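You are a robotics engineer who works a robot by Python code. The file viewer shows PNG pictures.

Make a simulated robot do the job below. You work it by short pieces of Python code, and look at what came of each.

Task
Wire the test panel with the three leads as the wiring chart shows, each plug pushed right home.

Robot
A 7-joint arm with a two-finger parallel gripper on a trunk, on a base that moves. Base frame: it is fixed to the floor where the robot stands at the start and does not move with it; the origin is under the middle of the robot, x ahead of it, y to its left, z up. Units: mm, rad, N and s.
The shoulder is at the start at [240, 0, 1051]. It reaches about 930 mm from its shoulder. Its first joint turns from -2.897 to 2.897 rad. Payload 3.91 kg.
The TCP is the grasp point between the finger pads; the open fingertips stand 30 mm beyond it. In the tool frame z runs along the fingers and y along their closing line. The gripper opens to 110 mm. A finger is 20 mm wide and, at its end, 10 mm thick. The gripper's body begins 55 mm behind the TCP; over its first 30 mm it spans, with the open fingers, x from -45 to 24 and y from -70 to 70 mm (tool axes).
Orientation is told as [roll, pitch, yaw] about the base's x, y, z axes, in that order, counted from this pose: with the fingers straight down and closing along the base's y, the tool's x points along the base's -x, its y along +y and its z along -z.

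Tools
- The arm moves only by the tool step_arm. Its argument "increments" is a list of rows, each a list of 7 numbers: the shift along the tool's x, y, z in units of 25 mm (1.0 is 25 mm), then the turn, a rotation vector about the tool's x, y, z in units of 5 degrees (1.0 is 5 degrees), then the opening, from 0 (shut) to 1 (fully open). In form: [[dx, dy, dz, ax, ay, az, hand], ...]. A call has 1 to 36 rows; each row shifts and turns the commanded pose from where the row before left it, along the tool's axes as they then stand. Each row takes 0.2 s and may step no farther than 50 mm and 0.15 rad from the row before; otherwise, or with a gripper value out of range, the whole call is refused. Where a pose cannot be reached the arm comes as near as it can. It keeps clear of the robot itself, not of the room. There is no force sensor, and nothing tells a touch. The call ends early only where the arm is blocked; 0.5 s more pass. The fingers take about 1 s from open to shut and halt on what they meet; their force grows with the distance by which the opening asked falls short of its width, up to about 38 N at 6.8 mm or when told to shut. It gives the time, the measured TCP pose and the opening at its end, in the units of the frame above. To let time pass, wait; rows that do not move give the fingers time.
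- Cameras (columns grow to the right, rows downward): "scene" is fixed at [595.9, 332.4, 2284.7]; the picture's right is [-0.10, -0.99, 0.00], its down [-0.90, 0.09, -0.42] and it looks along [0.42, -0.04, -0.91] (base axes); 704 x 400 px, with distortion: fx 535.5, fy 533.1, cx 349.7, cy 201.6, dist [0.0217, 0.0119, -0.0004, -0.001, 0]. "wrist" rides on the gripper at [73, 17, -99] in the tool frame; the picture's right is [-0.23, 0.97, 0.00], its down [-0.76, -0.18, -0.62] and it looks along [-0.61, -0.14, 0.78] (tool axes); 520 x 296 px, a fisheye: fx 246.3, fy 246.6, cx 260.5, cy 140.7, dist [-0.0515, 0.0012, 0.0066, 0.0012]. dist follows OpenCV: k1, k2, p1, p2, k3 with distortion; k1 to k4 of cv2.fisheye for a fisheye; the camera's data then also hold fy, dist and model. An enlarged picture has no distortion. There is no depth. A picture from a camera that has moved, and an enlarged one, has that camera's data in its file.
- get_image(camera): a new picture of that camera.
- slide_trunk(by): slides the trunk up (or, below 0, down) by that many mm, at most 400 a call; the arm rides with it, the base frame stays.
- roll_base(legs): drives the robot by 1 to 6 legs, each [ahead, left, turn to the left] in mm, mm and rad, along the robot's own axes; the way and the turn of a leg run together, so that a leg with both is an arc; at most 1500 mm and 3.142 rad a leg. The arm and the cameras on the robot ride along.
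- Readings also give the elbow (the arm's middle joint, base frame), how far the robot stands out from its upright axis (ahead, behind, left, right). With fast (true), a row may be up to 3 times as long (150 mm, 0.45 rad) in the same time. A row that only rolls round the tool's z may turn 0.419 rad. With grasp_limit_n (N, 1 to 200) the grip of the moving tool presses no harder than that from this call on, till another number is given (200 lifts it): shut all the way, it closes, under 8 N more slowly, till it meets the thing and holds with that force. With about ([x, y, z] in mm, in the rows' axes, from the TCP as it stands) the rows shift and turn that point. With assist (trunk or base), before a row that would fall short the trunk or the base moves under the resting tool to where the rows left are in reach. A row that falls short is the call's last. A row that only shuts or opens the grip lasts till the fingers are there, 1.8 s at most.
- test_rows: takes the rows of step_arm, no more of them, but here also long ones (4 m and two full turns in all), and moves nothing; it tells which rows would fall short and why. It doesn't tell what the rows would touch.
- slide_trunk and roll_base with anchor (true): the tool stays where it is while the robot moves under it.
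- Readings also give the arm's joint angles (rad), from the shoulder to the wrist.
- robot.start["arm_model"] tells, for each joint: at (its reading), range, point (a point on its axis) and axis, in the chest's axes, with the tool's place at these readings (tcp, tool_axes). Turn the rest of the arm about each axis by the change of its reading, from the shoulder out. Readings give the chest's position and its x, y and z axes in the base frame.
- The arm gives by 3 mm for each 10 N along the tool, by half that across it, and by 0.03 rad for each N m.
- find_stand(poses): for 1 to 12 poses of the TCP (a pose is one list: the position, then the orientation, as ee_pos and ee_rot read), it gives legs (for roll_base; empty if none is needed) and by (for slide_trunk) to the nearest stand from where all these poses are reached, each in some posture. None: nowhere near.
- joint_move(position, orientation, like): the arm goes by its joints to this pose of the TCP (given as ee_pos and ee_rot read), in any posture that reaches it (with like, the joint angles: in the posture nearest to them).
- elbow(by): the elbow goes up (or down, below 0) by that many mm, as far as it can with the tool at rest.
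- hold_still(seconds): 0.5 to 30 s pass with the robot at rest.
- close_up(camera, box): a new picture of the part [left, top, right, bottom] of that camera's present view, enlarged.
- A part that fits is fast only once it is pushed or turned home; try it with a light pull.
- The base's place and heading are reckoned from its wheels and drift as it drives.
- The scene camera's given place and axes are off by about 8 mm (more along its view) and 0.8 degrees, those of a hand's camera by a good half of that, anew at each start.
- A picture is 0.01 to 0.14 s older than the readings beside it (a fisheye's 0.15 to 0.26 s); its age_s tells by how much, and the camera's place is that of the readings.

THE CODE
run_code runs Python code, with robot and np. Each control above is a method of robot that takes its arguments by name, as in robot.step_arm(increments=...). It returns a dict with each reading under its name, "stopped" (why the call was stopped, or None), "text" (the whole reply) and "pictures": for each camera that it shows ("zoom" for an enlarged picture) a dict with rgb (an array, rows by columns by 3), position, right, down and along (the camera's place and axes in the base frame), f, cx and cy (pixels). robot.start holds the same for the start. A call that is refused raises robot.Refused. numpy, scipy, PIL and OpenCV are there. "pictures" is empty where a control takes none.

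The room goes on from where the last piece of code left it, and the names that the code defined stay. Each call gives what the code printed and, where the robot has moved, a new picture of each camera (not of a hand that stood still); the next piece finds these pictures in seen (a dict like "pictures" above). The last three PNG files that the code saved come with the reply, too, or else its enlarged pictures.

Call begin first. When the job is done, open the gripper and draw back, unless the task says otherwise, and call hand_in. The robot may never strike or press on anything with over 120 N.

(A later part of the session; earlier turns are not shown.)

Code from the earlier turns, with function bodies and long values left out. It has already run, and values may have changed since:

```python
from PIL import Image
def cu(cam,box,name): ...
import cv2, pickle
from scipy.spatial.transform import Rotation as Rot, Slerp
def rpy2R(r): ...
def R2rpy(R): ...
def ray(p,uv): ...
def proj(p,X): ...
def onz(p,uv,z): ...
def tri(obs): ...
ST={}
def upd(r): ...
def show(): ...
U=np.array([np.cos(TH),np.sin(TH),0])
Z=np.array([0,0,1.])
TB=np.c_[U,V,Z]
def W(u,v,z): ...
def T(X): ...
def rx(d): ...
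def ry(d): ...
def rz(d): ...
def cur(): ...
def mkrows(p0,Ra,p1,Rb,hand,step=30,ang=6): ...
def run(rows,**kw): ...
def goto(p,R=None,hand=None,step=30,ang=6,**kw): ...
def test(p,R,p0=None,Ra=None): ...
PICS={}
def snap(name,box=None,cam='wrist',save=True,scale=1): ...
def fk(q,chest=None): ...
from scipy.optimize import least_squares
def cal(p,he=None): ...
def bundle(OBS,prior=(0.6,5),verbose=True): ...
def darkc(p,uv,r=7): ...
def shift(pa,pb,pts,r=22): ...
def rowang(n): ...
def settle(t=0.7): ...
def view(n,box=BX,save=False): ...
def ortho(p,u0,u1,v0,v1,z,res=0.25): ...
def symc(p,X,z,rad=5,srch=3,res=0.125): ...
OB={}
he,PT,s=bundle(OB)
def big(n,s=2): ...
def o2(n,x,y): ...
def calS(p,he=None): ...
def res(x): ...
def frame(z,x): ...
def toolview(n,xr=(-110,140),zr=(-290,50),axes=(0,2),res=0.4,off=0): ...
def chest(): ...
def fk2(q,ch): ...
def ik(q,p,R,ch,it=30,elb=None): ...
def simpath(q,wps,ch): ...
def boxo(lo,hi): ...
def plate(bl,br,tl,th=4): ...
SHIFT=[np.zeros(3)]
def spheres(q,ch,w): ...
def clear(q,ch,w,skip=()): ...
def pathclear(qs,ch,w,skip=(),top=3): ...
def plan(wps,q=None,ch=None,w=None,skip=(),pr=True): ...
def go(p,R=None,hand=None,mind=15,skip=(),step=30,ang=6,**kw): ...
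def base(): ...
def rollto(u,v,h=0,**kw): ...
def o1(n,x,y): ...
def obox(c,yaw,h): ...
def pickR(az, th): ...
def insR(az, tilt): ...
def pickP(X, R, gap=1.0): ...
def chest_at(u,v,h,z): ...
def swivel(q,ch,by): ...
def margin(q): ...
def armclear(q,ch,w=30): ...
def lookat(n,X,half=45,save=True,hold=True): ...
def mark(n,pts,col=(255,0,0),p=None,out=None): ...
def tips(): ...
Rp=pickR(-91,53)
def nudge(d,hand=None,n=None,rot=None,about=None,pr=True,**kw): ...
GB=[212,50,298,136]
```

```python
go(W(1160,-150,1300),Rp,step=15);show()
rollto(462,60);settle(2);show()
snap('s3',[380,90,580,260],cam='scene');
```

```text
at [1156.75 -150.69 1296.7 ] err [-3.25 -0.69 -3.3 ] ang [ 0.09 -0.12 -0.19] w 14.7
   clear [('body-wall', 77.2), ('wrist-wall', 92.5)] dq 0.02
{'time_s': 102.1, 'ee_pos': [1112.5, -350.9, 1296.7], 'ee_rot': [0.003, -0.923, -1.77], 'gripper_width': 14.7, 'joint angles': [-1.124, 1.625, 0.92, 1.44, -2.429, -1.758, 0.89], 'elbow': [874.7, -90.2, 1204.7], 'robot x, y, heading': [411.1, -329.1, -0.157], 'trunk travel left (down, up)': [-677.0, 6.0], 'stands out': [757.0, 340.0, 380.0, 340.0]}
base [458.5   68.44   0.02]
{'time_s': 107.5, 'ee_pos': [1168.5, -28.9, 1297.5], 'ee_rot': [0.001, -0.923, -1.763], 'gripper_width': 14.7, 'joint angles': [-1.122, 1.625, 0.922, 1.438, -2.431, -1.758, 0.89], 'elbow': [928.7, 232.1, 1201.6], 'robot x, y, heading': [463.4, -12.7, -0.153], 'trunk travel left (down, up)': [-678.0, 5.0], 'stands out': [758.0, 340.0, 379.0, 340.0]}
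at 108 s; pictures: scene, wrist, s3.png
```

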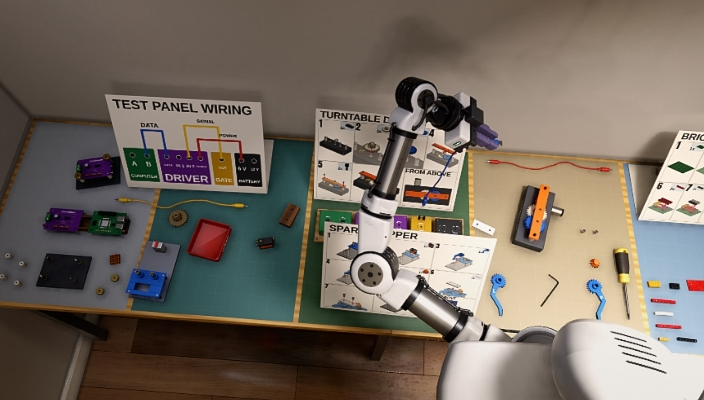

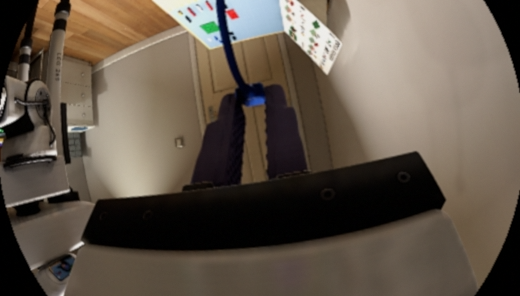

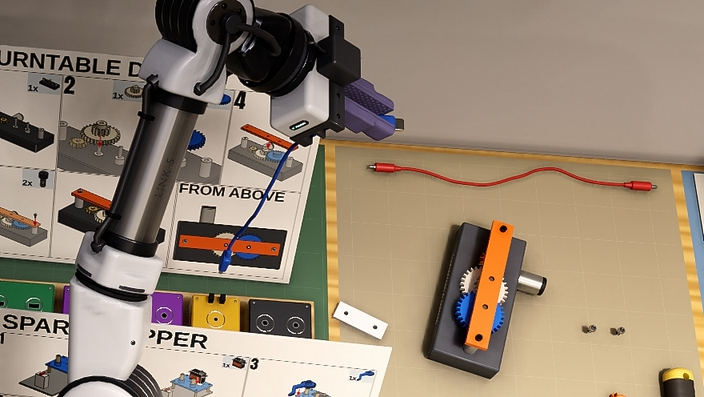

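```python
def onu(p,uv,u):
    d=ray(p,uv);return p['position']+d*(u-p['position']@U)/(d@U)
p=calS(PICS['s3'])
for uv in [(403,125),(396,125),(296,146),(282,165),(268,190),(255,214),(238,233),(228,252),(224,272)]: print(T(onu(p,uv,1156)))
print(T(cur()[0]))
SOCK={k:T(v) for k,v in PT.items()}
for k in SOCK: SOCK[k][2]=846.7
def insP(s,R,h=0,low=15.5,off=3.5):
    # TCP with plug front face h above the socket s (table coords); low corner of the finger 'low' behind the front face, 'off' beside the axis
    a=R[:,0]*[1,1,0];a/=np.linalg.norm(a)
    return W(*s)+Z*(h+low)+a*off-R@np.array([10,0,30.])
Ri=insR(0,37)
for k in('B','DATA'):
  Pi=insP(SOCK[k],Ri);print(k,T(Pi))
  for u,v in [(460,200),(460,350),(460,500),(460,650),(460,800),(500,350),(500,500)]:
    ch=chest_at(u,v,0.02,1159);q,e=ik([-0.9,1.7,1.5,1.3,-2,-1.7,2.6],Pi,Ri,ch,it=100)
    qq=np.r_[swivel(q,ch,-100)[::-1],swivel(q,ch,300)]
    print(u,v,'e%.0f'%e,q,[(int(fk2(x,ch)[2][3][2]),round(margin(x),2),armclear(x,ch)) for x in qq[[0,len(qq)//2,-1]]])
```

```text
[1156.    136.94 1273.82]
[1156.    143.18 1272.92]
[1156.    225.68 1221.7 ]
[1156.    231.91 1183.  ]
[1156.    236.24 1129.2 ]
[1156.    240.27 1073.45]
[1156.    250.94 1024.85]
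[1156.    254.51  974.31]
[1156.    250.98  918.74]
[1155.51  176.14 1297.5 ]
B [1146.79  474.34  880.14]
460 200 e0 [-0.9   1.72  2.17  1.16 -2.05 -1.74 -0.08] [(1128, 0.04, (('fore', 'front'), -14)), (1193, 0.26, (('wrist', 'back'), 20)), (1237, 0.05, (('wrist', 'back'), 20))]
460 350 e0 [-0.77  1.78  2.16  1.41 -2.19 -1.63 -0.4 ] [(1113, 0.06, (('wrist', 'back'), 9)), (1207, 0.35, (('wrist', 'back'), 12)), (1270, 0.05, (('wrist', 'back'), 17))]
460 500 e0 [-0.54  1.78  2.14  1.46 -2.31 -1.55 -0.64] [(1114, 0.17, (('wrist', 'back'), 4)), (1214, 0.38, (('wrist', 'back'), 7)), (1277, 0.04, (('wrist', 'back'), 12))]
460 650 e0 [-0.24  1.73  2.11  1.33 -2.4  -1.52 -0.81] [(1097, 0.21, (('wrist', 'back'), 1)), (1195, 0.44, (('wrist', 'back'), 4)), (1260, 0.04, (('wrist', 'back'), 8))]
460 800 e0 [ 0.12  1.63  2.08  0.97 -2.45 -1.59 -0.89] [(1063, 0.12, (('wrist', 'back'), 0)), (1145, 0.37, (('wrist', 'back'), 2)), (1206, 0.04, (('wrist', 'back'), 6))]
500 350 e0 [-0.84  1.83  2.17  1.58 -2.19 -1.56 -0.45] [(1130, 0.13, (('wrist', 'back'), 8)), (1232, 0.33, (('wrist', 'back'), 11)), (1294, 0.04, (('wrist', 'back'), 16))]
500 500 e0 [-0.6   1.83  2.15  1.63 -2.31 -1.47 -0.7 ] [(1126, 0.25, (('wrist', 'back'), 3)), (1231, 0.34, (('wrist', 'back'), 6)), (1300, 0.04, (('wrist', 'back'), 11))]
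DATA [1146.88  414.89  880.14]
460 200 e0 [-0.86  1.75  2.17  1.28 -2.11 -1.7  -0.22] [(1120, 0.03, (('fore', 'front'), -19)), (1201, 0.3, (('wrist', 'back'), 15)), (1254, 0.04, (('wrist', 'back'), 19))]
460 350 e0 [-0.68  1.79  2.15  1.45 -2.24 -1.6  -0.5 ] [(1116, 0.11, (('wrist', 'back'), 6)), (1213, 0.39, (('wrist', 'back'), 9)), (1276, 0.04, (('wrist', 'back'), 14))]
460 500 e0 [-0.43  1.77  2.13  1.43 -2.35 -1.53 -0.72] [(1106, 0.19, (('wrist', 'back'), 1)), (1210, 0.4, (('wrist', 'back'), 5)), (1275, 0.03, (('wrist', 'back'), 10))]
460 650 e0 [-0.11  1.7   2.1   1.22 -2.43 -1.53 -0.85] [(1086, 0.2, (('wrist', 'back'), -1)), (1181, 0.46, (('wrist', 'back'), 2)), (1245, 0.04, (('wrist', 'back'), 6))]
460 800 e0 [ 0.31  1.57  2.06  0.69 -2.46 -1.67 -0.87] [(1056, 0.03, (('wrist', 'back'), 0)), (1115, 0.26, (('wrist', 'back'), 1)), (1166, 0.05, (('wrist', 'back'), 4))]
500 350 e0 [-0.76  1.83  2.16  1.62 -2.24 -1.52 -0.56] [(1129, 0.18, (('wrist', 'back'), 4)), (1233, 0.33, (('wrist', 'back'), 8)), (1299, 0.03, (('wrist', 'back'), 13))]
500 500 e0 [-0.48  1.81  2.14  1.61 -2.35 -1.44 -0.78] [(1123, 0.28, (('wrist', 'back'), 0)), (1226, 0.35, (('wrist', 'back'), 4)), (1297, 0.03, (('wrist', 'back'), 9))]
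at 108 s; pictures: none, as the robot has not moved
```

```python
def lean(R,pv=0,pu=0): # tip the plug's rear toward +v by pv, toward +u by pu (deg)
    return TB@rx(-pv)@ry(pu)@TB.T@R
for bv in (260,340):
  ch=chest_at(470,bv,0.02,1159);q0=ST['joint angles'];print(bv,T(fk2(q0,ch)[0]))
  for pu in (0,-15,-25):
    R1=lean(Ri,15,pu)
    qs,e,c=plan([(W(1150,520,1290),Rp),(W(1150,580,1200),R1)],q=q0,ch=ch)
    qs,e,c=plan([(W(1150,580,1100),R1),(W(1150,500,1000),lean(Ri,5,pu/2)),(insP(SOCK['DATA'],Ri,40),Ri),(insP(SOCK['DATA'],Ri,0),Ri)],q=qs[-1],ch=ch,skip=[('finger','panel')])
```

```text
260 [1165.67  364.38 1293.17]
plan err 61.3 q [-1.    2.16  2.14  1.04 -2.46 -2.01  0.27] limit margin 0.0 j 2 elbow [ 895.34  514.44 1344.56] [('finger-front', 123.9), ('elbow-front', 127.1), ('wrist-wall', 130.2), ('fore-wall', 139.4)]
plan err 0.0 q [-0.61  1.99  2.57  1.42 -2.51 -1.43 -0.16] limit margin 0.0 j 2 elbow [ 996.36  451.49 1277.28] [('wrist-back', 17.1), ('fore-back', 24.7), ('neck-back', 26.3), ('motor-back', 29.4)]
plan err 7.4 q [-1.08  2.16  1.98  1.   -2.45 -2.01  0.23] limit margin 0.0 j 2 elbow [ 877.3   523.99 1348.68] [('elbow-front', 127.1), ('wrist-wall', 151.4), ('finger-front', 155.0), ('fore-front', 155.5)]
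plan err 0.0 q [-0.78  1.84  2.26  1.42 -2.24 -1.58 -0.31] limit margin 0.0 j 2 elbow [ 974.63  499.95 1234.16] [('wrist-back', 13.3), ('fore-back', 24.7), ('neck-back', 26.3), ('motor-back', 29.4)]
plan err 0.0 q [-1.22  2.09  1.71  1.1  -2.34 -1.93  0.11] limit margin 0.0 j 6 elbow [ 844.93  551.47 1334.67] [('elbow-front', 127.1), ('fore-front', 155.5), ('finger-front', 160.1), ('upper-front', 177.1)]
plan err 0.0 q [-0.85  1.75  2.11  1.42 -2.12 -1.67 -0.38] limit margin 0.07 j 2 elbow [ 963.86  518.54 1205.8 ] [('wrist-back', 11.8), ('fore-back', 24.7), ('neck-back', 26.3), ('motor-back', 29.4)]
340 [1165.67  444.38 1293.17]
plan err 48.2 q [-1.05  2.16  1.93  1.24 -2.51 -2.01 -0.  ] limit margin 0.0 j 2 elbow [ 885.12  597.66 1350.1 ] [('finger-front', 129.4), ('wrist-wall', 132.7), ('fore-wall', 136.8), ('neck-wall', 144.4)]
plan err 0.0 q [-0.68  1.85  2.23  1.49 -2.3  -1.53 -0.46] limit margin 0.0 j 2 elbow [ 996.62  551.26 1237.17] [('wrist-back', 10.0), ('fore-back', 24.7), ('neck-back', 26.3), ('motor-back', 29.4)]
plan err 0.0 q [-1.13  2.11  1.71  1.22 -2.41 -2.01 -0.07] limit margin 0.0 j 6 elbow [ 867.88  615.3  1340.9 ] [('wrist-wall', 150.7), ('fore-wall', 156.2), ('finger-front', 159.6), ('neck-wall', 161.8)]
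plan err 0.0 q [-0.75  1.75  2.09  1.49 -2.17 -1.63 -0.53] limit margin 0.0 j 6 elbow [ 987.64  572.08 1205.91] [('wrist-back', 8.3), ('fore-back', 24.7), ('neck-back', 26.3), ('motor-back', 29.4)]
plan err 0.0 q [-1.25  2.    1.46  1.34 -2.27 -1.93 -0.19] limit margin 0.08 j 6 elbow [ 840.59  646.26 1311.81] [('finger-front', 160.1), ('elbow-front', 168.3), ('wrist-wall', 181.8), ('body-wall', 183.6)]
plan err 0.0 q [-0.8   1.64  1.95  1.49 -2.05 -1.73 -0.59] limit margin 0.08 j 6 elbow [ 978.92  586.65 1172.16] [('wrist-back', 7.1), ('fore-back', 24.7), ('neck-back', 26.3), ('motor-back', 29.4)]
at 108 s; pictures: none, as the robot has not moved
```

```python
rollto(468,272);
go(W(1140,560,1250),Rp,step=15)
R1=lean(Ri,18,-18)
go(W(1130,580,1150),R1,step=10,ang=4);settle(2);show()
snap('s3',[200,110,400,280],cam='scene');
```

```text
base [467.53 277.55   0.  ]
at [1140.63  559.05 1249.7 ] err [ 0.63 -0.95 -0.3 ] ang [ 0.04 -0.11  0.04] w 14.6
   clear [('elbow-front', 130.1), ('fore-front', 159.4)] dq 0.03
at [1129.36  579.6  1152.  ] err [-0.64 -0.4   2.  ] ang [ 0.02 -0.11  0.21] w 14.6
   clear [('finger-front', 114.0), ('wrist-wall', 180.0)] dq 0.01
{'time_s': 125.2, 'ee_pos': [1213.3, 373.0, 1152.0], 'ee_rot': [-0.33, 0.311, -0.278], 'gripper_width': 14.6, 'joint angles': [-1.26, 2.039, 1.765, 1.215, -2.356, -1.922, 0.096], 'elbow': [926.4, 418.8, 1318.9], 'robot x, y, heading': [508.9, 191.5, -0.173], 'trunk travel left (down, up)': [-678.0, 5.0], 'stands out': [777.0, 340.0, 409.0, 340.0]}
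at 125 s; pictures: scene, wrist, s3.png
```

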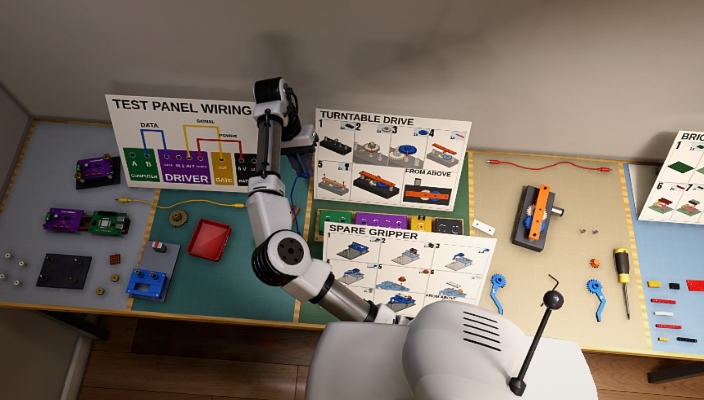

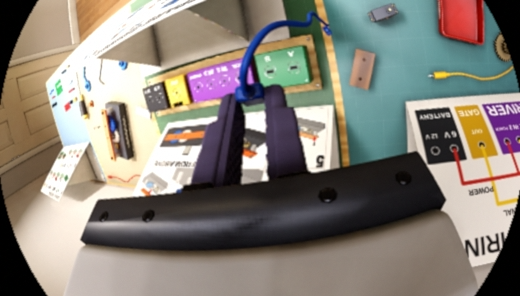

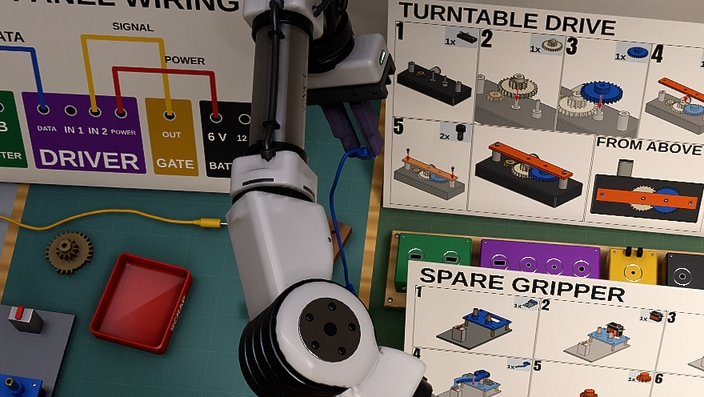

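```python
snap('b10',GB);p=cal(snap('b11',[240,0,390,150]))
w=cal(snap('b11w',None,save=False))
for z in (820,850,880,910): print(T(onz(w,(328,28),z)),T(onz(calS(PICS['s3']),(355,293),z)))
```

```text
[1059.32  593.    820.  ] [1080.24  589.95  820.  ]
[1061.58  595.79  850.  ] [1068.97  586.78  850.  ]
[1063.83  598.59  880.  ] [1057.71  583.6   880.  ]
[1066.09  601.38  910.  ] [1046.44  580.43  910.  ]
at 126 s; pictures: b10.png, b11.png
```

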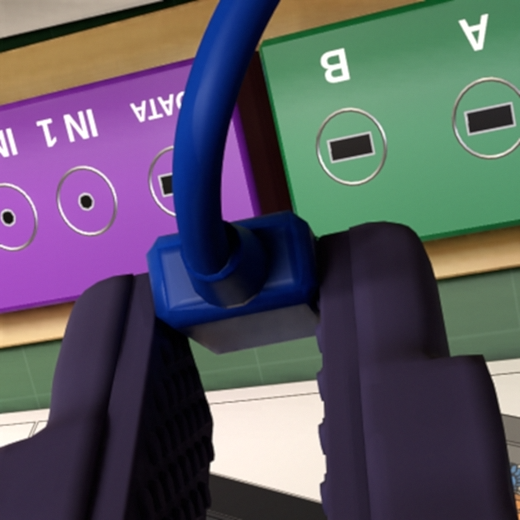

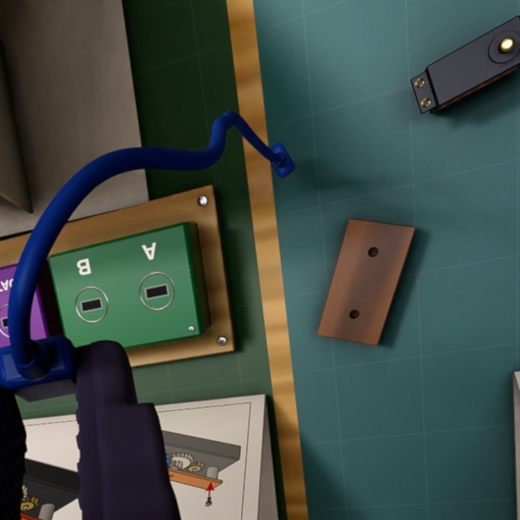

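```python
R1=lean(Ri,22,-5)
plan([(W(1135,560,1125),R1)])
go(W(1135,560,1125),R1,step=10,ang=3);settle(2);show()
p=cal(snap('b11',[240,0,420,180]))
snap('s3',[230,140,380,270],cam='scene');
```

```text
plan err 0.0 q [-1.04  2.1   2.14  1.1  -2.55 -2.01  0.25] limit margin 0.0 j 6 elbow [ 895.12  538.22 1328.83] [('finger-front', 96.4), ('wrist-wall', 130.2), ('fore-wall', 139.4), ('neck-wall', 147.3)]
at [1134.05  559.51 1124.8 ] err [-0.95 -0.49 -0.2 ] ang [0.01 0.33 0.06] w 14.6
   clear [('finger-front', 96.4), ('wrist-wall', 130.2)] dq 0.00
{'time_s': 129.8, 'ee_pos': [1214.6, 352.1, 1124.8], 'ee_rot': [-0.447, 0.516, -0.407], 'gripper_width': 14.6, 'joint angles': [-1.042, 2.1, 2.135, 1.101, -2.555, -2.009, 0.248], 'elbow': [974.7, 374.5, 1330.8], 'robot x, y, heading': [508.9, 191.5, -0.173], 'trunk travel left (down, up)': [-678.0, 5.0], 'stands out': [833.0, 340.0, 394.0, 340.0]}
at 130 s; pictures: scene, wrist, b11.png, s3.png
```

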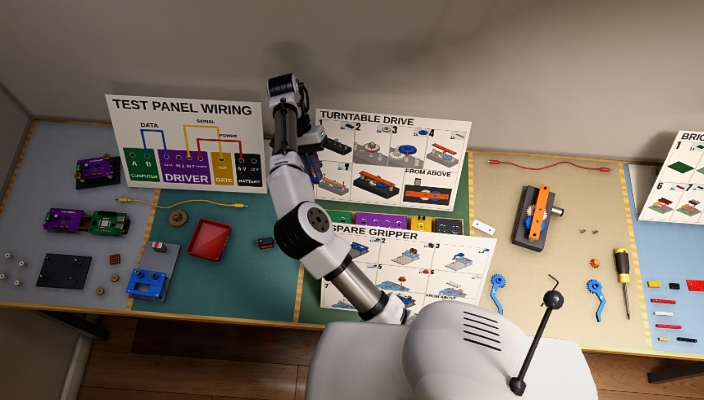

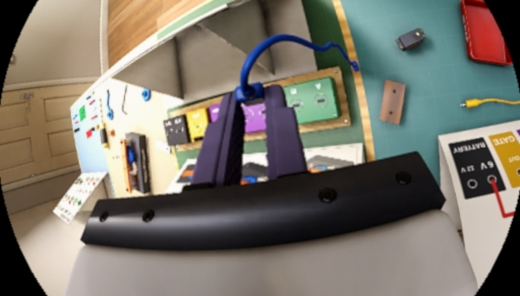

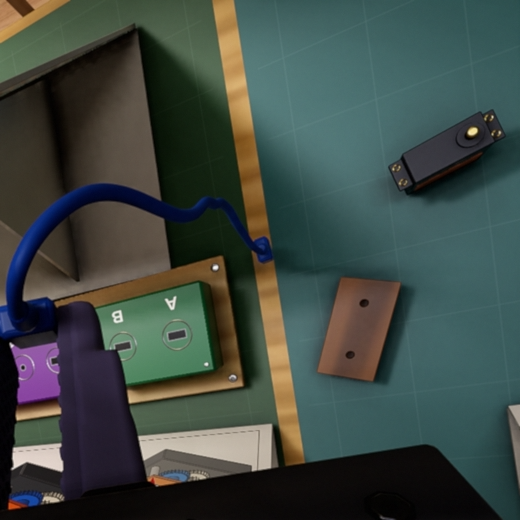

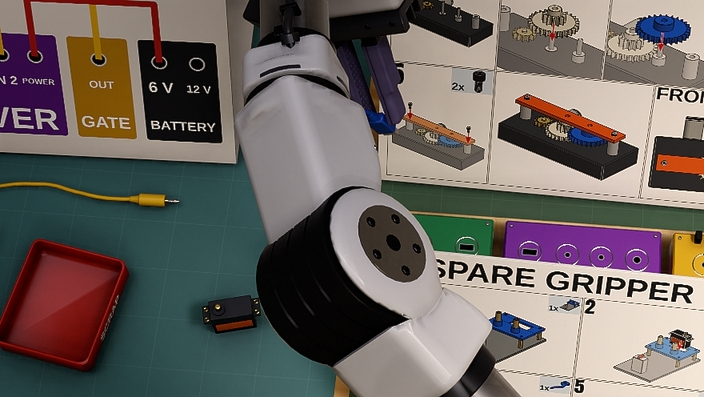

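```python
R1=lean(Ri,18,-18)
go(W(1120,570,1155),R1,step=10,ang=3)
go(W(1075,615,1150),R1,step=8);settle(1.5)
go(W(1075,615,1112),R1,step=8);settle(.5)
snap('b11',[240,0,420,180])
go(W(1110,565,1050),lean(Ri,15,-12),step=8,ang=2);settle(1);show()
snap('b12',[240,0,420,180])
snap('s3',[210,160,380,300],cam='scene');
```

```text
at [1122.13  567.75 1151.8 ] err [ 2.13 -2.25 -3.2 ] ang [-0.43  1.4  -0.58] w 14.6
   clear [('finger-front', 96.4), ('wrist-wall', 130.0)] dq 0.18
at [1072.72  613.1  1149.8 ] err [-2.28 -1.9  -0.2 ] ang [-0.01 -0.04 -0.11] w 14.6
   clear [('finger-front', 102.5), ('body-front', 176.4)] dq 0.07
at [1076.04  616.13 1111.8 ] err [ 1.04  1.13 -0.2 ] ang [ 0.16 -0.45  0.37] w 14.6
   clear [('finger-front', 90.9), ('body-front', 143.0)] dq 0.01
at [1110.37  564.74 1051.7 ] err [ 0.37 -0.26  1.7 ] ang [-0.02  0.04 -0.15] w 14.6
   clear [('finger-front', 70.2), ('body-front', 100.4)] dq 0.02
{'time_s': 141.6, 'ee_pos': [1191.9, 361.8, 1052.0], 'ee_rot': [-0.289, 0.421, -0.296], 'gripper_width': 14.6, 'joint angles': [-1.288, 1.876, 1.763, 1.395, -2.18, -1.871, -0.017], 'elbow': [929.3, 439.4, 1267.3], 'robot x, y, heading': [508.9, 191.5, -0.173], 'trunk travel left (down, up)': [-678.0, 5.0], 'stands out': [779.0, 340.0, 406.0, 340.0]}
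at 142 s; pictures: scene, wrist, b11.png, b12.png, s3.png
```

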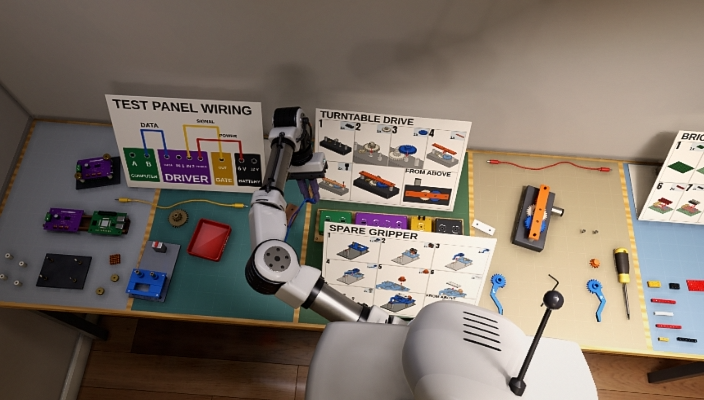

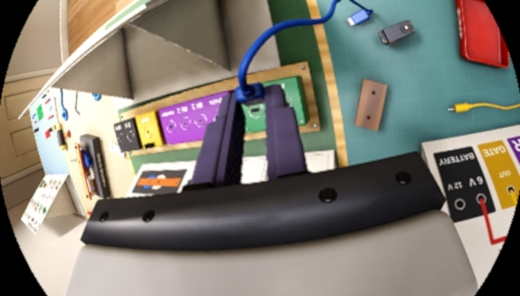

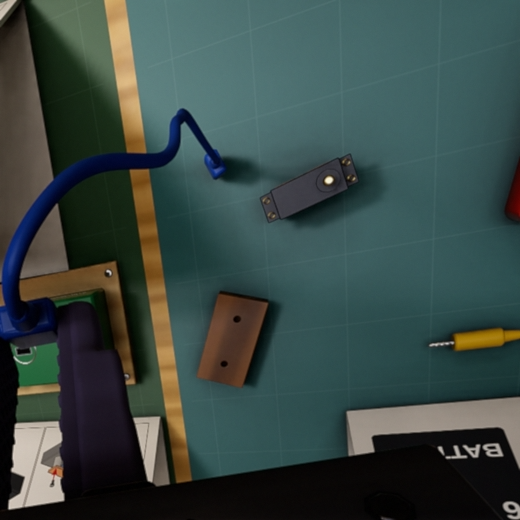

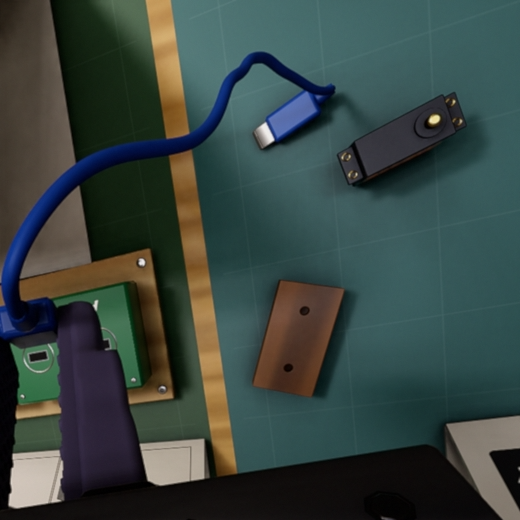

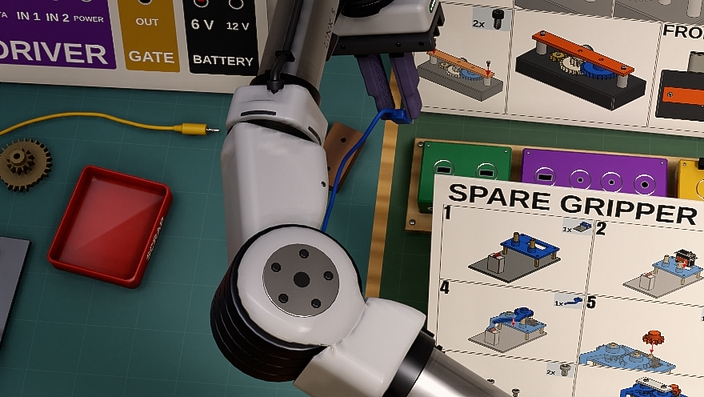

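```python
go(W(1130,515,985),lean(Ri,8,-8),step=8,ang=2);settle(1)
snap('b11',[240,0,420,180])
go(insP(SOCK['B'],Ri,50)+W(-8,0,0),lean(Ri,0,-3),step=8,ang=2,mind=12);settle(1);show()
snap('b12',[170,10,330,170])
snap('s3',[230,170,390,300],cam='scene');
```

```text
at [1130.17  515.65  984.2 ] err [ 0.17  0.65 -0.8 ] ang [-0.27 -0.09  0.01] w 14.6
   clear [('finger-front', 73.9), ('cam-front', 87.6)] dq 0.01
at [1140.18  473.65  930.6 ] err [ 1.39 -0.69  0.46] ang [ 0.05  0.02 -0.03] w 14.6
   clear [('finger-panel', 54.0), ('wrist-back', 56.8)] dq 0.01
{'time_s': 148.3, 'ee_pos': [1205.4, 266.4, 930.7], 'ee_rot': [-0.001, 0.594, -0.176], 'gripper_width': 14.6, 'joint angles': [-1.009, 1.77, 1.972, 1.457, -2.03, -1.763, -0.34], 'elbow': [1006.4, 388.4, 1217.7], 'robot x, y, heading': [508.9, 191.5, -0.173], 'trunk travel left (down, up)': [-678.0, 5.0], 'stands out': [845.0, 340.0, 357.0, 340.0]}
at 148 s; pictures: scene, wrist, b11.png, b12.png, s3.png
```

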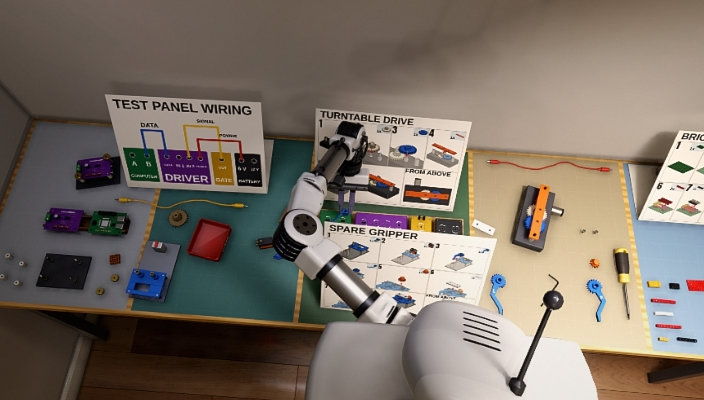

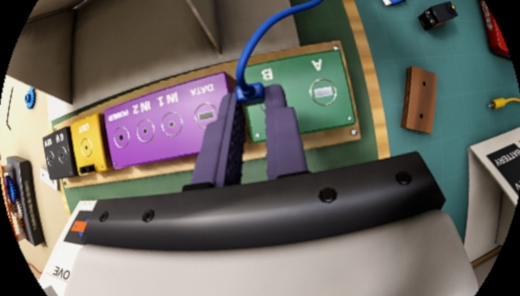

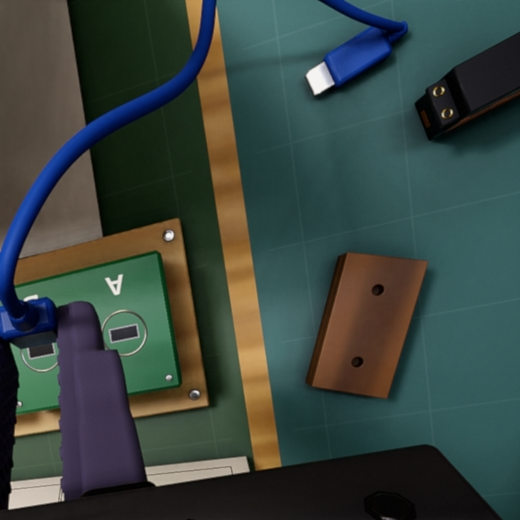

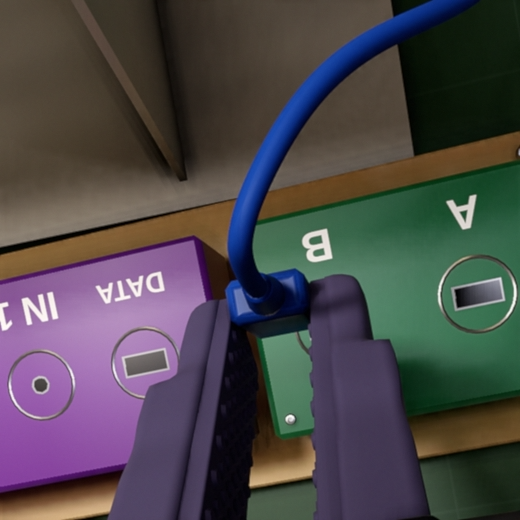

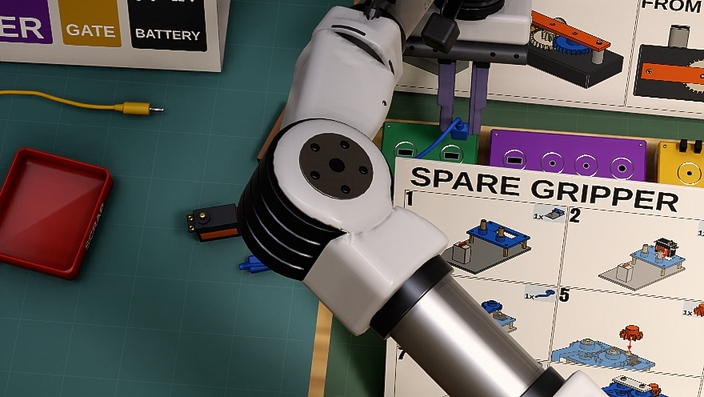

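```python
def camframe(p): return p['position'],np.c_[p['right'],p['down'],p['along']]
CT=None
def toolR(p):
    # tool axes derived from the camera's given axes (fixed mounting)
    return camframe(p)[1]@CAM2TOOL
Ms=[camframe(PICS[n])[1].T@PICS[n]['ee'][1] for n in PICS if PICS[n]['cam']=='wrist' and n[0] in 'cb']
CAM2TOOL=Rot.from_matrix(np.array(Ms)).mean().as_matrix()
def usb_pts(Wd=16,Th=8,L=25.5,c=1.3):
    # plug frame: origin rear-face centre, z toward the tip, y wide, x thin
    E=[]
    def ring(z,w,t,ch):
        r=[(t,w-ch),(t-ch,w),(-t+ch,w),(-t,w-ch),(-t,-w+ch),(-t+ch,-w),(t-ch,-w),(t,-w+ch)];return [np.array([a,b,z]) for a,b in r]
    rs=[ring(0,Wd/2-c,Th/2-c,0),ring(c,Wd/2,Th/2,c),ring(L-c,Wd/2,Th/2,c),ring(L+9,6,2.25,0.3)]
    for r in rs: E+=[(r[i],r[(i+1)%8]) for i in range(8)]
    E+=[(rs[1][i],rs[2][i]) for i in range(8)]
    return E
def plugworld(p,PL): # PL=(o,A) in calibrated camera frame
    c,C=camframe(p);return c+C@PL[0],C@PL[1]
def overlay(n,PL,E,out=None,s=2,crop=None,extra=()):
    p=cal(PICS[n]);o,A=plugworld(p,PL)
    im=np.clip((p['rgb']/255.)**0.6*255,0,255).astype(np.uint8);im=cv2.resize(im,None,fx=s,fy=s,interpolation=cv2.INTER_CUBIC)
    f=lambda X:tuple(int(round(16*((x+.5)*s-.5))) for x in proj(p,X))
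    for a,b in E: cv2.line(im,f(o+A@a),f(o+A@b),(255,255,0),1,cv2.LINE_AA,4)
    for a,b in extra: cv2.line(im,f(a),f(b),(255,0,0),1,cv2.LINE_AA,4)
    if crop: im=im[crop[1]*s:crop[3]*s,crop[0]*s:crop[2]*s]
    if out!='': Image.fromarray(im).save((out or n)+'.png')
    return im
def plugfromgrasp(n,uv,plane_pt):
    p=cal(PICS[n]);R=toolR(PICS[n]);y=R[:,1]*[1,1,0];y/=np.linalg.norm(y);z=np.cross(y,Z);z*=np.sign(z@R[:,2]);A=np.c_[np.cross(y,z),y,z]
    d=ray(p,uv);o=p['position']+d*((plane_pt-p['position'])@z)/(d@z);c,C=camframe(p)
    print('rear centre',T(o),'in tool',R.T@(o-PICS[n]['ee'][0]))
    return C.T@(o-c),C.T@A
EU=usb_pts()
PL=plugfromgrasp('b7',(232,267),W(1338,-240.3,804.5))
a=overlay('b10',PL,EU,'',3,(120,180,350,380));b=overlay('b10',PL,[],'',3,(120,180,350,380))
Image.fromarray(np.vstack([a,b])).save('a.png')
```

```text
rear centre [1338.05 -240.3   804.51] in tool [14.17 -0.85 19.07]
at 148 s; pictures: a.png
```

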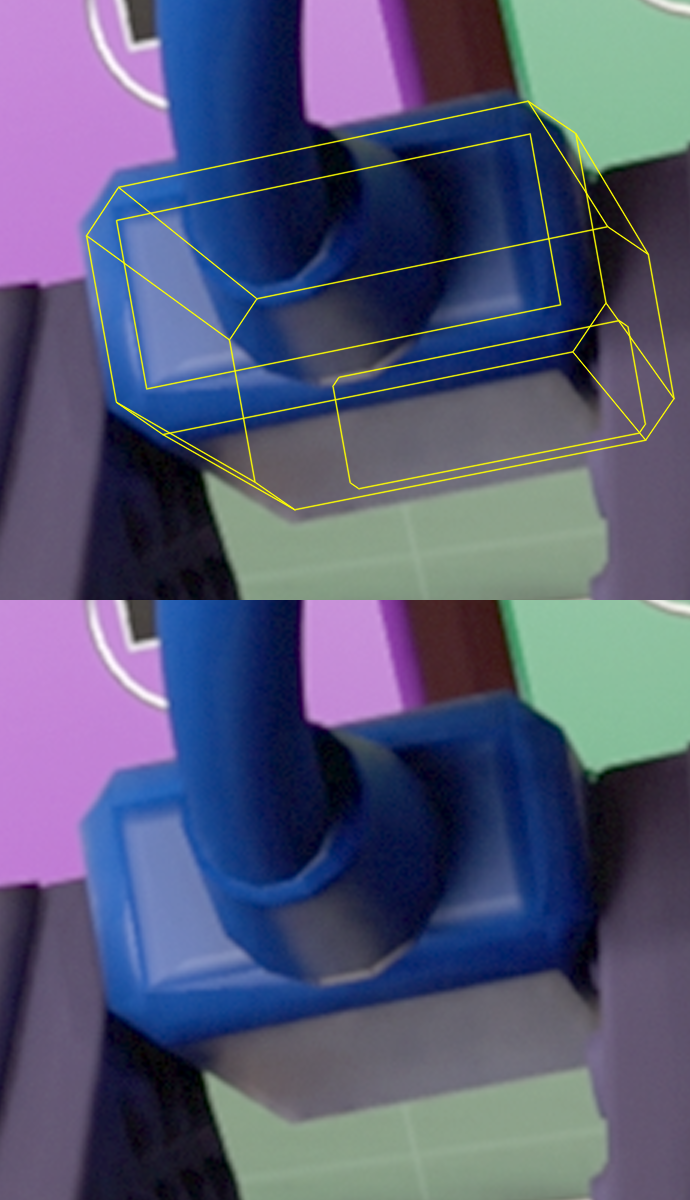

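```python
EU=usb_pts(16,9,25.5,1.6)
ZS=846.7
def orthoc(p,u0,u1,v0,v1,z,res):
    im,us,vs=ortho(p,u0,u1,v0,v1,z,res);return im,us,vs
# socket layout from the best full views
lay={}
for n in OB:
    q={k:T(onz(cal(PICS[n]),uv,ZS)) for k,uv in OB[n].items()}
    print(n,{k:np.round(x[:2]-q['DATA'][:2],1).tolist() for k,x in q.items()})
p=cal(PICS['b12'])
im,us,vs=ortho(p,1075,1175,350,560,ZS,0.25);Image.fromarray(im).save('a.png')
def findsock(p,k,guess,z=None):
    z=ZS if z is None else z
    uv,s_=symc(p,W(guess[0],guess[1],z),z,rad=8.5 if k in('A','B','DATA') else 4.5,srch=3);return T(onz(p,uv,z)),s_
for k,uv in dict(A=(477,294),DATA=(146,363),IN1=(41,385)).items(): print(k,T(onz(p,uv,ZS)),findsock(p,k,T(onz(p,uv,ZS))))
o,A=plugworld(p,PL);print('tip',T(o+34.5*A[:,2]),'axis',T(A[:,2]),'wide',T(A[:,1]))
```

```text
c1 {'A': [-0.2, 103.5], 'B': [-0.1, 59.8], 'DATA': [0.0, 0.0], 'IN1': [0.0, -35.9], 'IN2': [0.2, -67.8], 'POW': [0.2, -101.8], 'OUT': [0.3, -165.7]}
c2 {'B': [-0.1, 59.5], 'DATA': [0.0, 0.0], 'IN1': [0.1, -35.7], 'IN2': [0.2, -67.6], 'POW': [0.2, -101.4]}
c3 {'A': [-0.4, 103.2], 'B': [-0.2, 59.5], 'DATA': [0.0, 0.0], 'IN1': [0.2, -35.6], 'IN2': [0.3, -67.3], 'POW': [0.5, -101.1], 'OUT': [0.8, -164.5]}
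c4 {'DATA': [0.0, 0.0], 'IN1': [0.1, -35.7], 'IN2': [0.3, -67.4], 'POW': [0.3, -101.2], 'OUT': [0.5, -164.6]}
c5 {'B': [-0.1, 60.0], 'DATA': [0.0, 0.0], 'IN1': [0.1, -35.8], 'IN2': [0.2, -67.7], 'POW': [0.2, -101.6], 'OUT': [0.2, -165.5], 'V6': [0.3, -226.3], 'V12': [0.4, -264.1]}
c6 {'DATA': [0.0, 0.0], 'IN1': [0.2, -35.8], 'IN2': [0.3, -67.7], 'POW': [0.4, -101.5], 'OUT': [0.6, -165.1], 'V6': [0.7, -225.8]}
A [1118.79  524.55  846.7 ] (array([1118.74,  522.59,  846.7 ]), 0.4188593029975891)
DATA [1119.91  421.87  846.7 ] (array([1119.8,  421.6,  846.7]), 0.5998266935348511)
IN1 [1120.34  386.22  846.7 ] (array([1120.16,  386.02,  846.7 ]), 0.9683296084403992)
tip [1119.43  474.09  886.87] axis [ 0.06  0.   -1.  ] wide [-0.  1.  0.]
at 148 s; pictures: a.png
```

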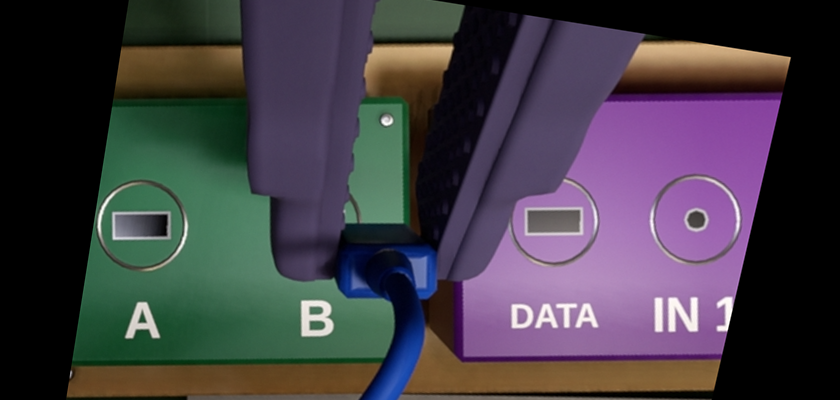

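```python
LAY=dict(A=103.3,B=59.6,DATA=0,IN1=-35.7,IN2=-67.5,POW=-101.3,OUT=-165,V6=-226,V12=-263.7)
PAN=dict(u=1119.8,v=421.7,a=0.6,z=846.0)
def sock(k,pan=None):
    pan=pan or PAN;a=np.radians(pan['a']);return np.array([pan['u']-np.sin(a)*LAY[k],pan['v']+np.cos(a)*LAY[k],pan['z']])
def tmpl(k,res,ang,rr=None):
    n=int(9/res);y,x=np.mgrid[-n:n+1,-n:n+1]*res
    if k in('A','B','DATA'):
        a=np.radians(ang);x,y=x*np.cos(a)+y*np.sin(a),-x*np.sin(a)+y*np.cos(a)
        d=np.maximum(np.abs(x)-7.0,np.abs(y)-3.2)
    else: d=np.hypot(x,y)-rr
    t=np.exp(-d**2/(2*.3**2))-.5*np.exp(-d**2/(2*.6**2))
    return (t/np.abs(t).sum()).astype(np.float32)
def findsock(p,k,srch=4,res=0.1):
    g=sock(k);m=9.1+srch;c=proj(p,W(*g))
    if not(15<c[0]<505 and 15<c[1]<505): return None,0
    im,us,vs=ortho(p,g[0]-m,g[0]+m,g[1]-m,g[1]+m,g[2],res);gr=im.min(2).astype(np.float32)
    gr=cv2.morphologyEx(gr,cv2.MORPH_TOPHAT,cv2.getStructuringElement(cv2.MORPH_ELLIPSE,(15,15)))
    best=None
    for rr in ([None] if k in('A','B','DATA') else [2.4,2.6,2.8] if k in('IN1','IN2','OUT') else [3.2,3.4,3.6,3.8]):
        t=tmpl(k,res,-PAN['a'],rr);mm=cv2.matchTemplate(np.minimum(gr,60),t,cv2.TM_CCORR);_,s_,_,loc=cv2.minMaxLoc(mm);n=t.shape[0]//2
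        if best is None or s_>best[1]: best=(np.array([us[loc[1]+n],vs[loc[0]+n],g[2]]),s_)
    return best
def locate(n,keys=None,srch=4,thr=3.0,setp=True,fixz=False):
    p=cal(PICS[n]);F={}
    for k in keys or LAY:
        x,s_=findsock(p,k,srch)
        if x is not None and s_>thr: F[k]=(x,s_)
    print({k:(x[:2].round(2).tolist(),round(s_,1)) for k,(x,s_) in F.items()})
    if not F: return None
    obs={k:proj(p,W(*x)) for k,(x,s_) in F.items()}
    def res(x):
        pan=dict(zip('uvaz',x));return np.r_[np.ravel([(T(onz(p,obs[k],pan['z']))-sock(k,pan))[:2]/.1 for k in obs]),(x[2]-PAN['a'])/.3,(x[3]-PAN['z'])/(0.01 if fixz else 1.)]
    s=least_squares(res,[PAN[k] for k in 'uvaz'],loss='soft_l1');pan=dict(zip('uvaz',map(float,s.x)));print('panel',s.x,'res',s.fun[:-2]*.1)
    if setp: PAN.update(pan)
    return pan
def offset(n,k,PL,L):
    o,A=plugworld(cal(PICS[n]),PL);tip=T(o+L*A[:,2]);d=tip-sock(k);ax=T(A[:,2]);wd=T(A[:,1])
    print('tip-socket',d,'lean(deg) du,dv',np.degrees(ax[:2]).round(2),'yaw',round(np.degrees(np.arctan2(-wd[0],wd[1]))-PAN['a'],2));return d,A
locate('b12');d,A=offset('b12','B',PL,34.5)
def align(n,k,PL,L,h,flat=True,lat=True):
    p=cal(PICS[n]);o,A=plugworld(p,PL);tip=o+L*A[:,2]
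    if flat:
        y=TB@rz(PAN['a'])@np.array([0,1.,0]);y*=np.sign(y@A[:,1]);At=np.c_[np.cross(y,-Z),y,-Z];rv=Rot.from_matrix(At@A.T).as_rotvec()
    else:
        rv=np.cross(A[:,2],-Z)
    P,R=cur();d=sock(k)+[0,0,h]-T(tip)
    nudge(d,rot=T(np.degrees(rv)),about=R.T@(tip-P))
SHIFT[0]=np.array([PAN['u']-1124.3,PAN['v']-414.9,0])
align('b12','B',PL,34.5,15)
PB=[165,20,335,190]
settle();snap('i1',PB);locate('i1');offset('i1','B',PL,34.5);print(pathclear([ST['joint angles']],chest(),15));show()
```

```text
{'A': ([1118.72, 524.79], 26.9), 'DATA': ([1119.7, 421.4], 26.9), 'IN1': ([1120.07, 385.6], 27.0)}
panel [1119.75  421.44    0.56  846.25] res [ 0.01 -0.   -0.02  0.03  0.01 -0.02]
tip-socket [ 0.26 -6.95 40.61] lean(deg) du,dv [3.16 0.03] yaw -0.52
nudged [  1.32   6.84 -27.4 ] at [1141.46  480.18  903.3 ] w 14.6
{'A': ([1117.95, 523.34], 26.7), 'B': ([1118.37, 479.84], 6.2), 'DATA': ([1119.05, 420.44], 23.7)}
panel [1118.94  420.15    0.61  845.61] res [ 0.01 -0.02 -0.03  0.02  0.02  0.  ]
tip-socket [-0.23  0.43 15.53] lean(deg) du,dv [-0.36  0.34] yaw -0.5
[('wrist-back', 26.3), ('finger-panel', 28.3), ('fore-back', 37.2)]
{'time_s': 150.6, 'ee_pos': [1207.7, 272.8, 903.6], 'ee_rot': [0.006, 0.652, -0.167], 'gripper_width': 14.6, 'joint angles': [-0.962, 1.728, 2.03, 1.374, -2.026, -1.785, -0.304], 'elbow': [1022.9, 378.2, 1199.1], 'robot x, y, heading': [508.9, 191.5, -0.173], 'trunk travel left (down, up)': [-678.0, 5.0], 'stands out': [857.0, 340.0, 349.0, 340.0]}
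at 151 s; pictures: scene, wrist, i1.png
```

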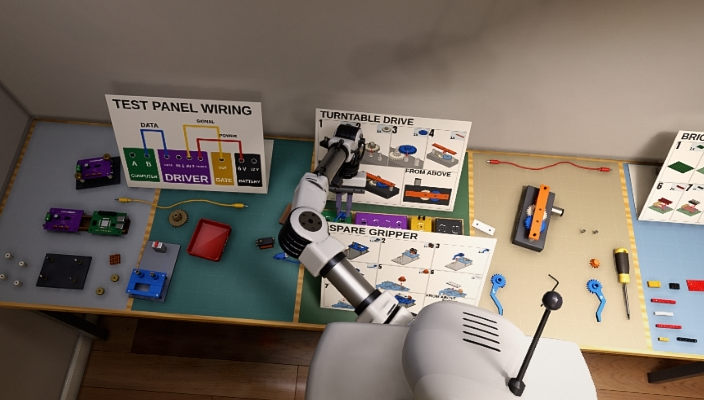

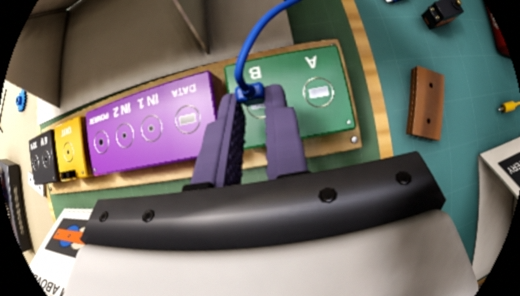

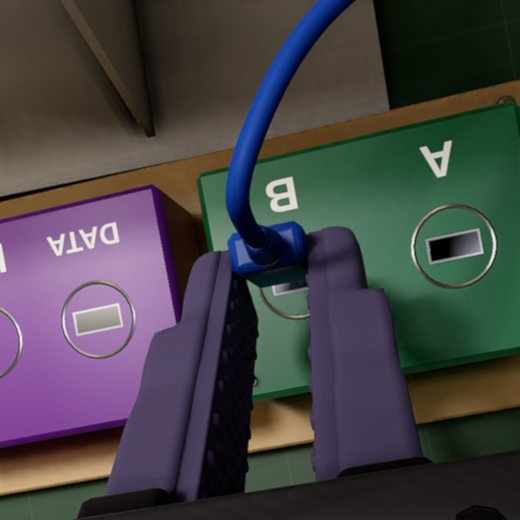

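```python
def meas(n,k,PL,L,box=None,save=True,srch=4):
    settle(.6);snap(n,box or PB,save=save);locate(n,srch=srch);return offset(n,k,PL,L)[0]
align('i1','B',PL,34.5,3.0)
d=meas('i2','B',PL,34.5,save=False)
if np.abs(d[:2]).max()>0.25:
    nudge([-d[0],-d[1],0]);d=meas('i2','B',PL,34.5,save=False)
Image.fromarray(PICS['i2']['rgb']).save('i2.png')
```

```text
nudged [  1.89  -0.37 -13.5 ] at [1143.17  479.67  890.1 ] w 14.6
{'A': ([1117.73, 523.64], 27.3), 'DATA': ([1118.84, 420.05], 21.3)}
panel [1118.9   420.26    0.61  846.04] res [ 0.    0.01 -0.   -0.01]
tip-socket [ 0.93 -0.96  3.18] lean(deg) du,dv [-0.17 -0.26] yaw 0.07
nudged [-0.86  0.86 -0.1 ] at [1142.41  480.55  889.9 ] w 14.6
{'A': ([1117.29, 522.55], 27.3), 'DATA': ([1118.3, 419.56], 23.2)}
panel [1118.24  419.35    0.56  845.57] res [ 0.   -0.01 -0.    0.01]
tip-socket [-0.1  -0.05  3.21] lean(deg) du,dv [-0.16 -0.13] yaw 0.05
at 153 s; pictures: scene, wrist, i2.png
```

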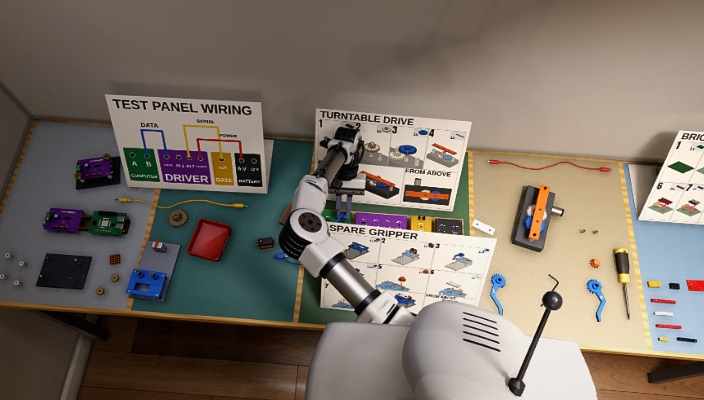

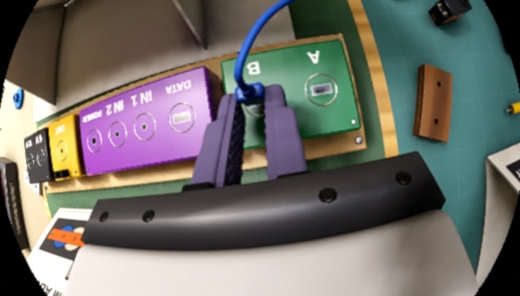

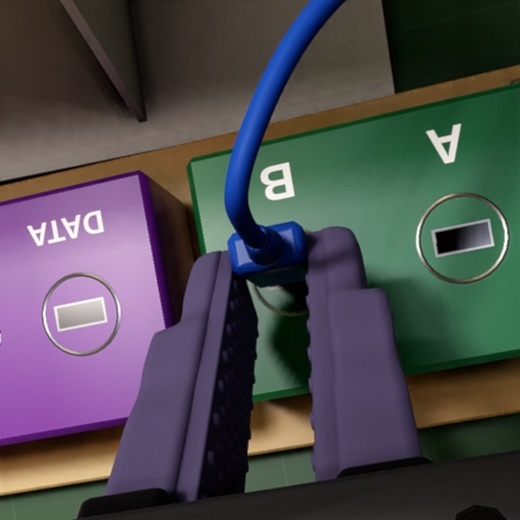

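```python
def plugshift(na,nb,pts):
    q=shift(PICS[na],PICS[nb],pts,r=14);return (q-np.array(pts)).round(1).tolist()
snap('g0',GB,save=False)
for i in range(3):
    nudge([0,0,-3]);d=meas('i3','B',PL,34.5,save=False);snap('g1',GB,save=False);print('slip px',plugshift('g0','g1',[(175,280),(290,255),(250,338)]))
    if abs(d[0])>1.5 or abs(d[1])>1.5: break
Image.fromarray(np.hstack([PICS['i3']['rgb'],PICS['g1']['rgb']])).save('a.png')
```

```text
nudged [-0.07  0.39 -1.9 ] at [1142.44  480.96  888.1 ] w 14.6
{'A': ([1117.83, 523.64], 27.7), 'B': ([1120.65, 475.74], 3.8), 'DATA': ([1118.84, 420.15], 23.4)}
panel [1118.92  420.24    0.55  845.82] res [-0.07  0.07  2.34 -4.05 -0.05  0.05]
tip-socket [-0.2   0.14  0.29] lean(deg) du,dv [-0.23 -0.13] yaw 0.02
slip px [[-0.8, -2.5], [0.8, 1.6], [-7.4, -0.0]]
nudged [-0.94  0.14 -2.8 ] at [1141.5  481.1  885.3] w 14.6
{'A': ([1117.04, 522.54], 27.4), 'DATA': ([1118.22, 419.74], 21.4)}
panel [1118.09  419.36    0.65  845.03] res [-0.01 -0.01  0.01  0.01]
tip-socket [-0.16  0.01 -2.24] lean(deg) du,dv [-0.44 -0.13] yaw 0.01
slip px [[-0.3, -0.9], [0.3, 0.8], [-9.6, 0.8]]
nudged [ 0.92 -0.04 -0.8 ] at [1142.42  481.06  884.5 ] w 14.6
{'A': ([1117.81, 523.45], 27.8), 'DATA': ([1118.89, 419.76], 21.8)}
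panel [1118.97  420.07    0.59  845.63] res [ 0.    0.01 -0.   -0.01]
tip-socket [-0.08  0.26 -3.66] lean(deg) du,dv [-0.46 -0.02] yaw -0.04
slip px [[0.1, 0.4], [0.0, 0.5], [-51.0, -3.2]]
at 157 s; pictures: scene, wrist, a.png
```

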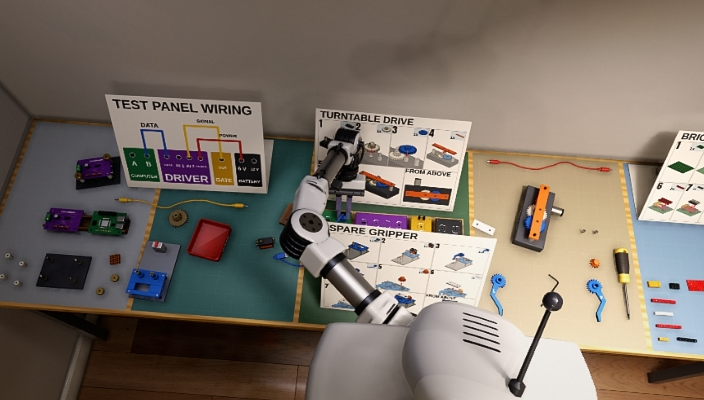

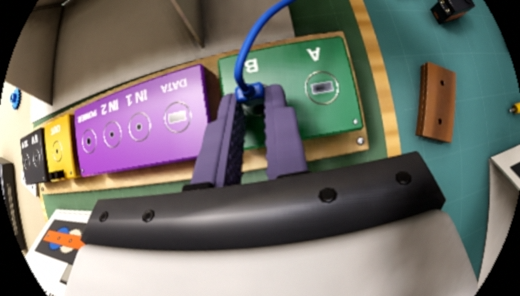

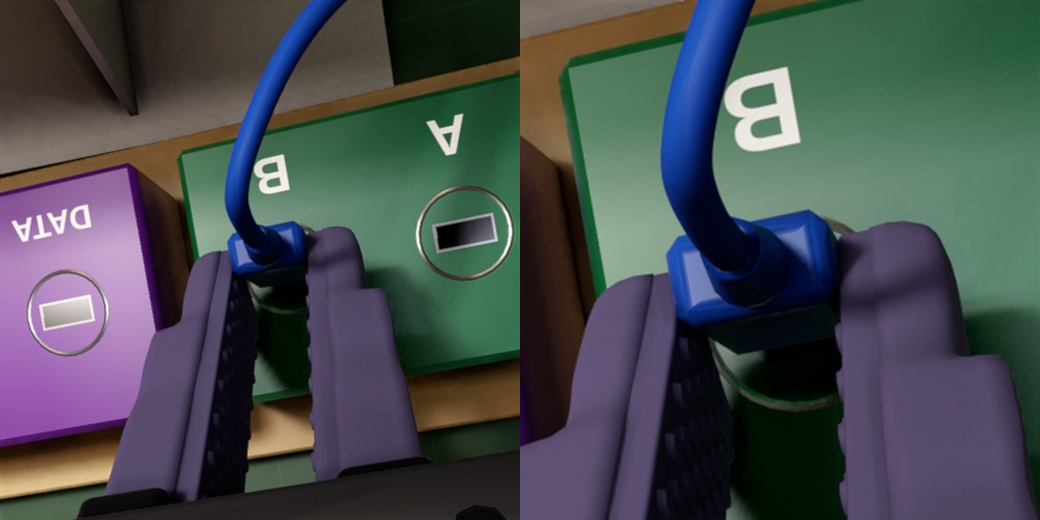

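```python
for i in range(4):
    nudge([0,0,-2.5]);d=meas('i3','B',PL,34.5,save=False);snap('g1',GB,save=False);print('slip px',plugshift('g0','g1',[(175,280),(290,255)]))
    if abs(d[0])>1.5 or abs(d[1])>1.5 or d[2]<-8.7: break
Image.fromarray(np.hstack([PICS['i3']['rgb'],PICS['g1']['rgb']])).save('a.png')
```

```text
nudged [-0.26 -0.25 -1.3 ] at [1142.16  480.81  883.2 ] w 14.6
{'A': ([1117.6, 523.67], 27.9), 'DATA': ([1118.67, 419.17], 21.2)}
panel [1118.96  420.07    0.59  847.41] res [ 0.    0.01 -0.   -0.01]
tip-socket [-0.14  0.23 -4.78] lean(deg) du,dv [-0.71 -0.17] yaw 0.03
slip px [[-0.7, -1.9], [0.6, 1.9]]
nudged [-0.39 -0.68 -3.1 ] at [1141.79  480.03  879.9 ] w 14.6
{'A': ([1117.5, 524.17], 27.7), 'DATA': ([1118.56, 421.17], 21.0)}
panel [1118.48  420.94    0.59  846.94] res [-0.   -0.01  0.    0.01]
tip-socket [-0.1   0.24 -8.15] lean(deg) du,dv [-0.62 -0.18] yaw 0.01
slip px [[0.0, 0.3], [0.1, 0.8]]
nudged [ 0.44  2.11 -2.3 ] at [1142.23  482.14  877.4 ] w 14.6
{'A': ([1117.52, 522.94], 27.5), 'DATA': ([1118.38, 420.24], 19.7)}
panel [1118.25  419.79    0.49  846.07] res [ 0.01 -0.01 -0.01  0.01]
tip-socket [-0.07  0.25 -8.72] lean(deg) du,dv [-0.6  -0.05] yaw 0.01
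slip px [[-1.0, -2.8], [1.0, 2.8]]
at 160 s; pictures: scene, wrist, a.png
```

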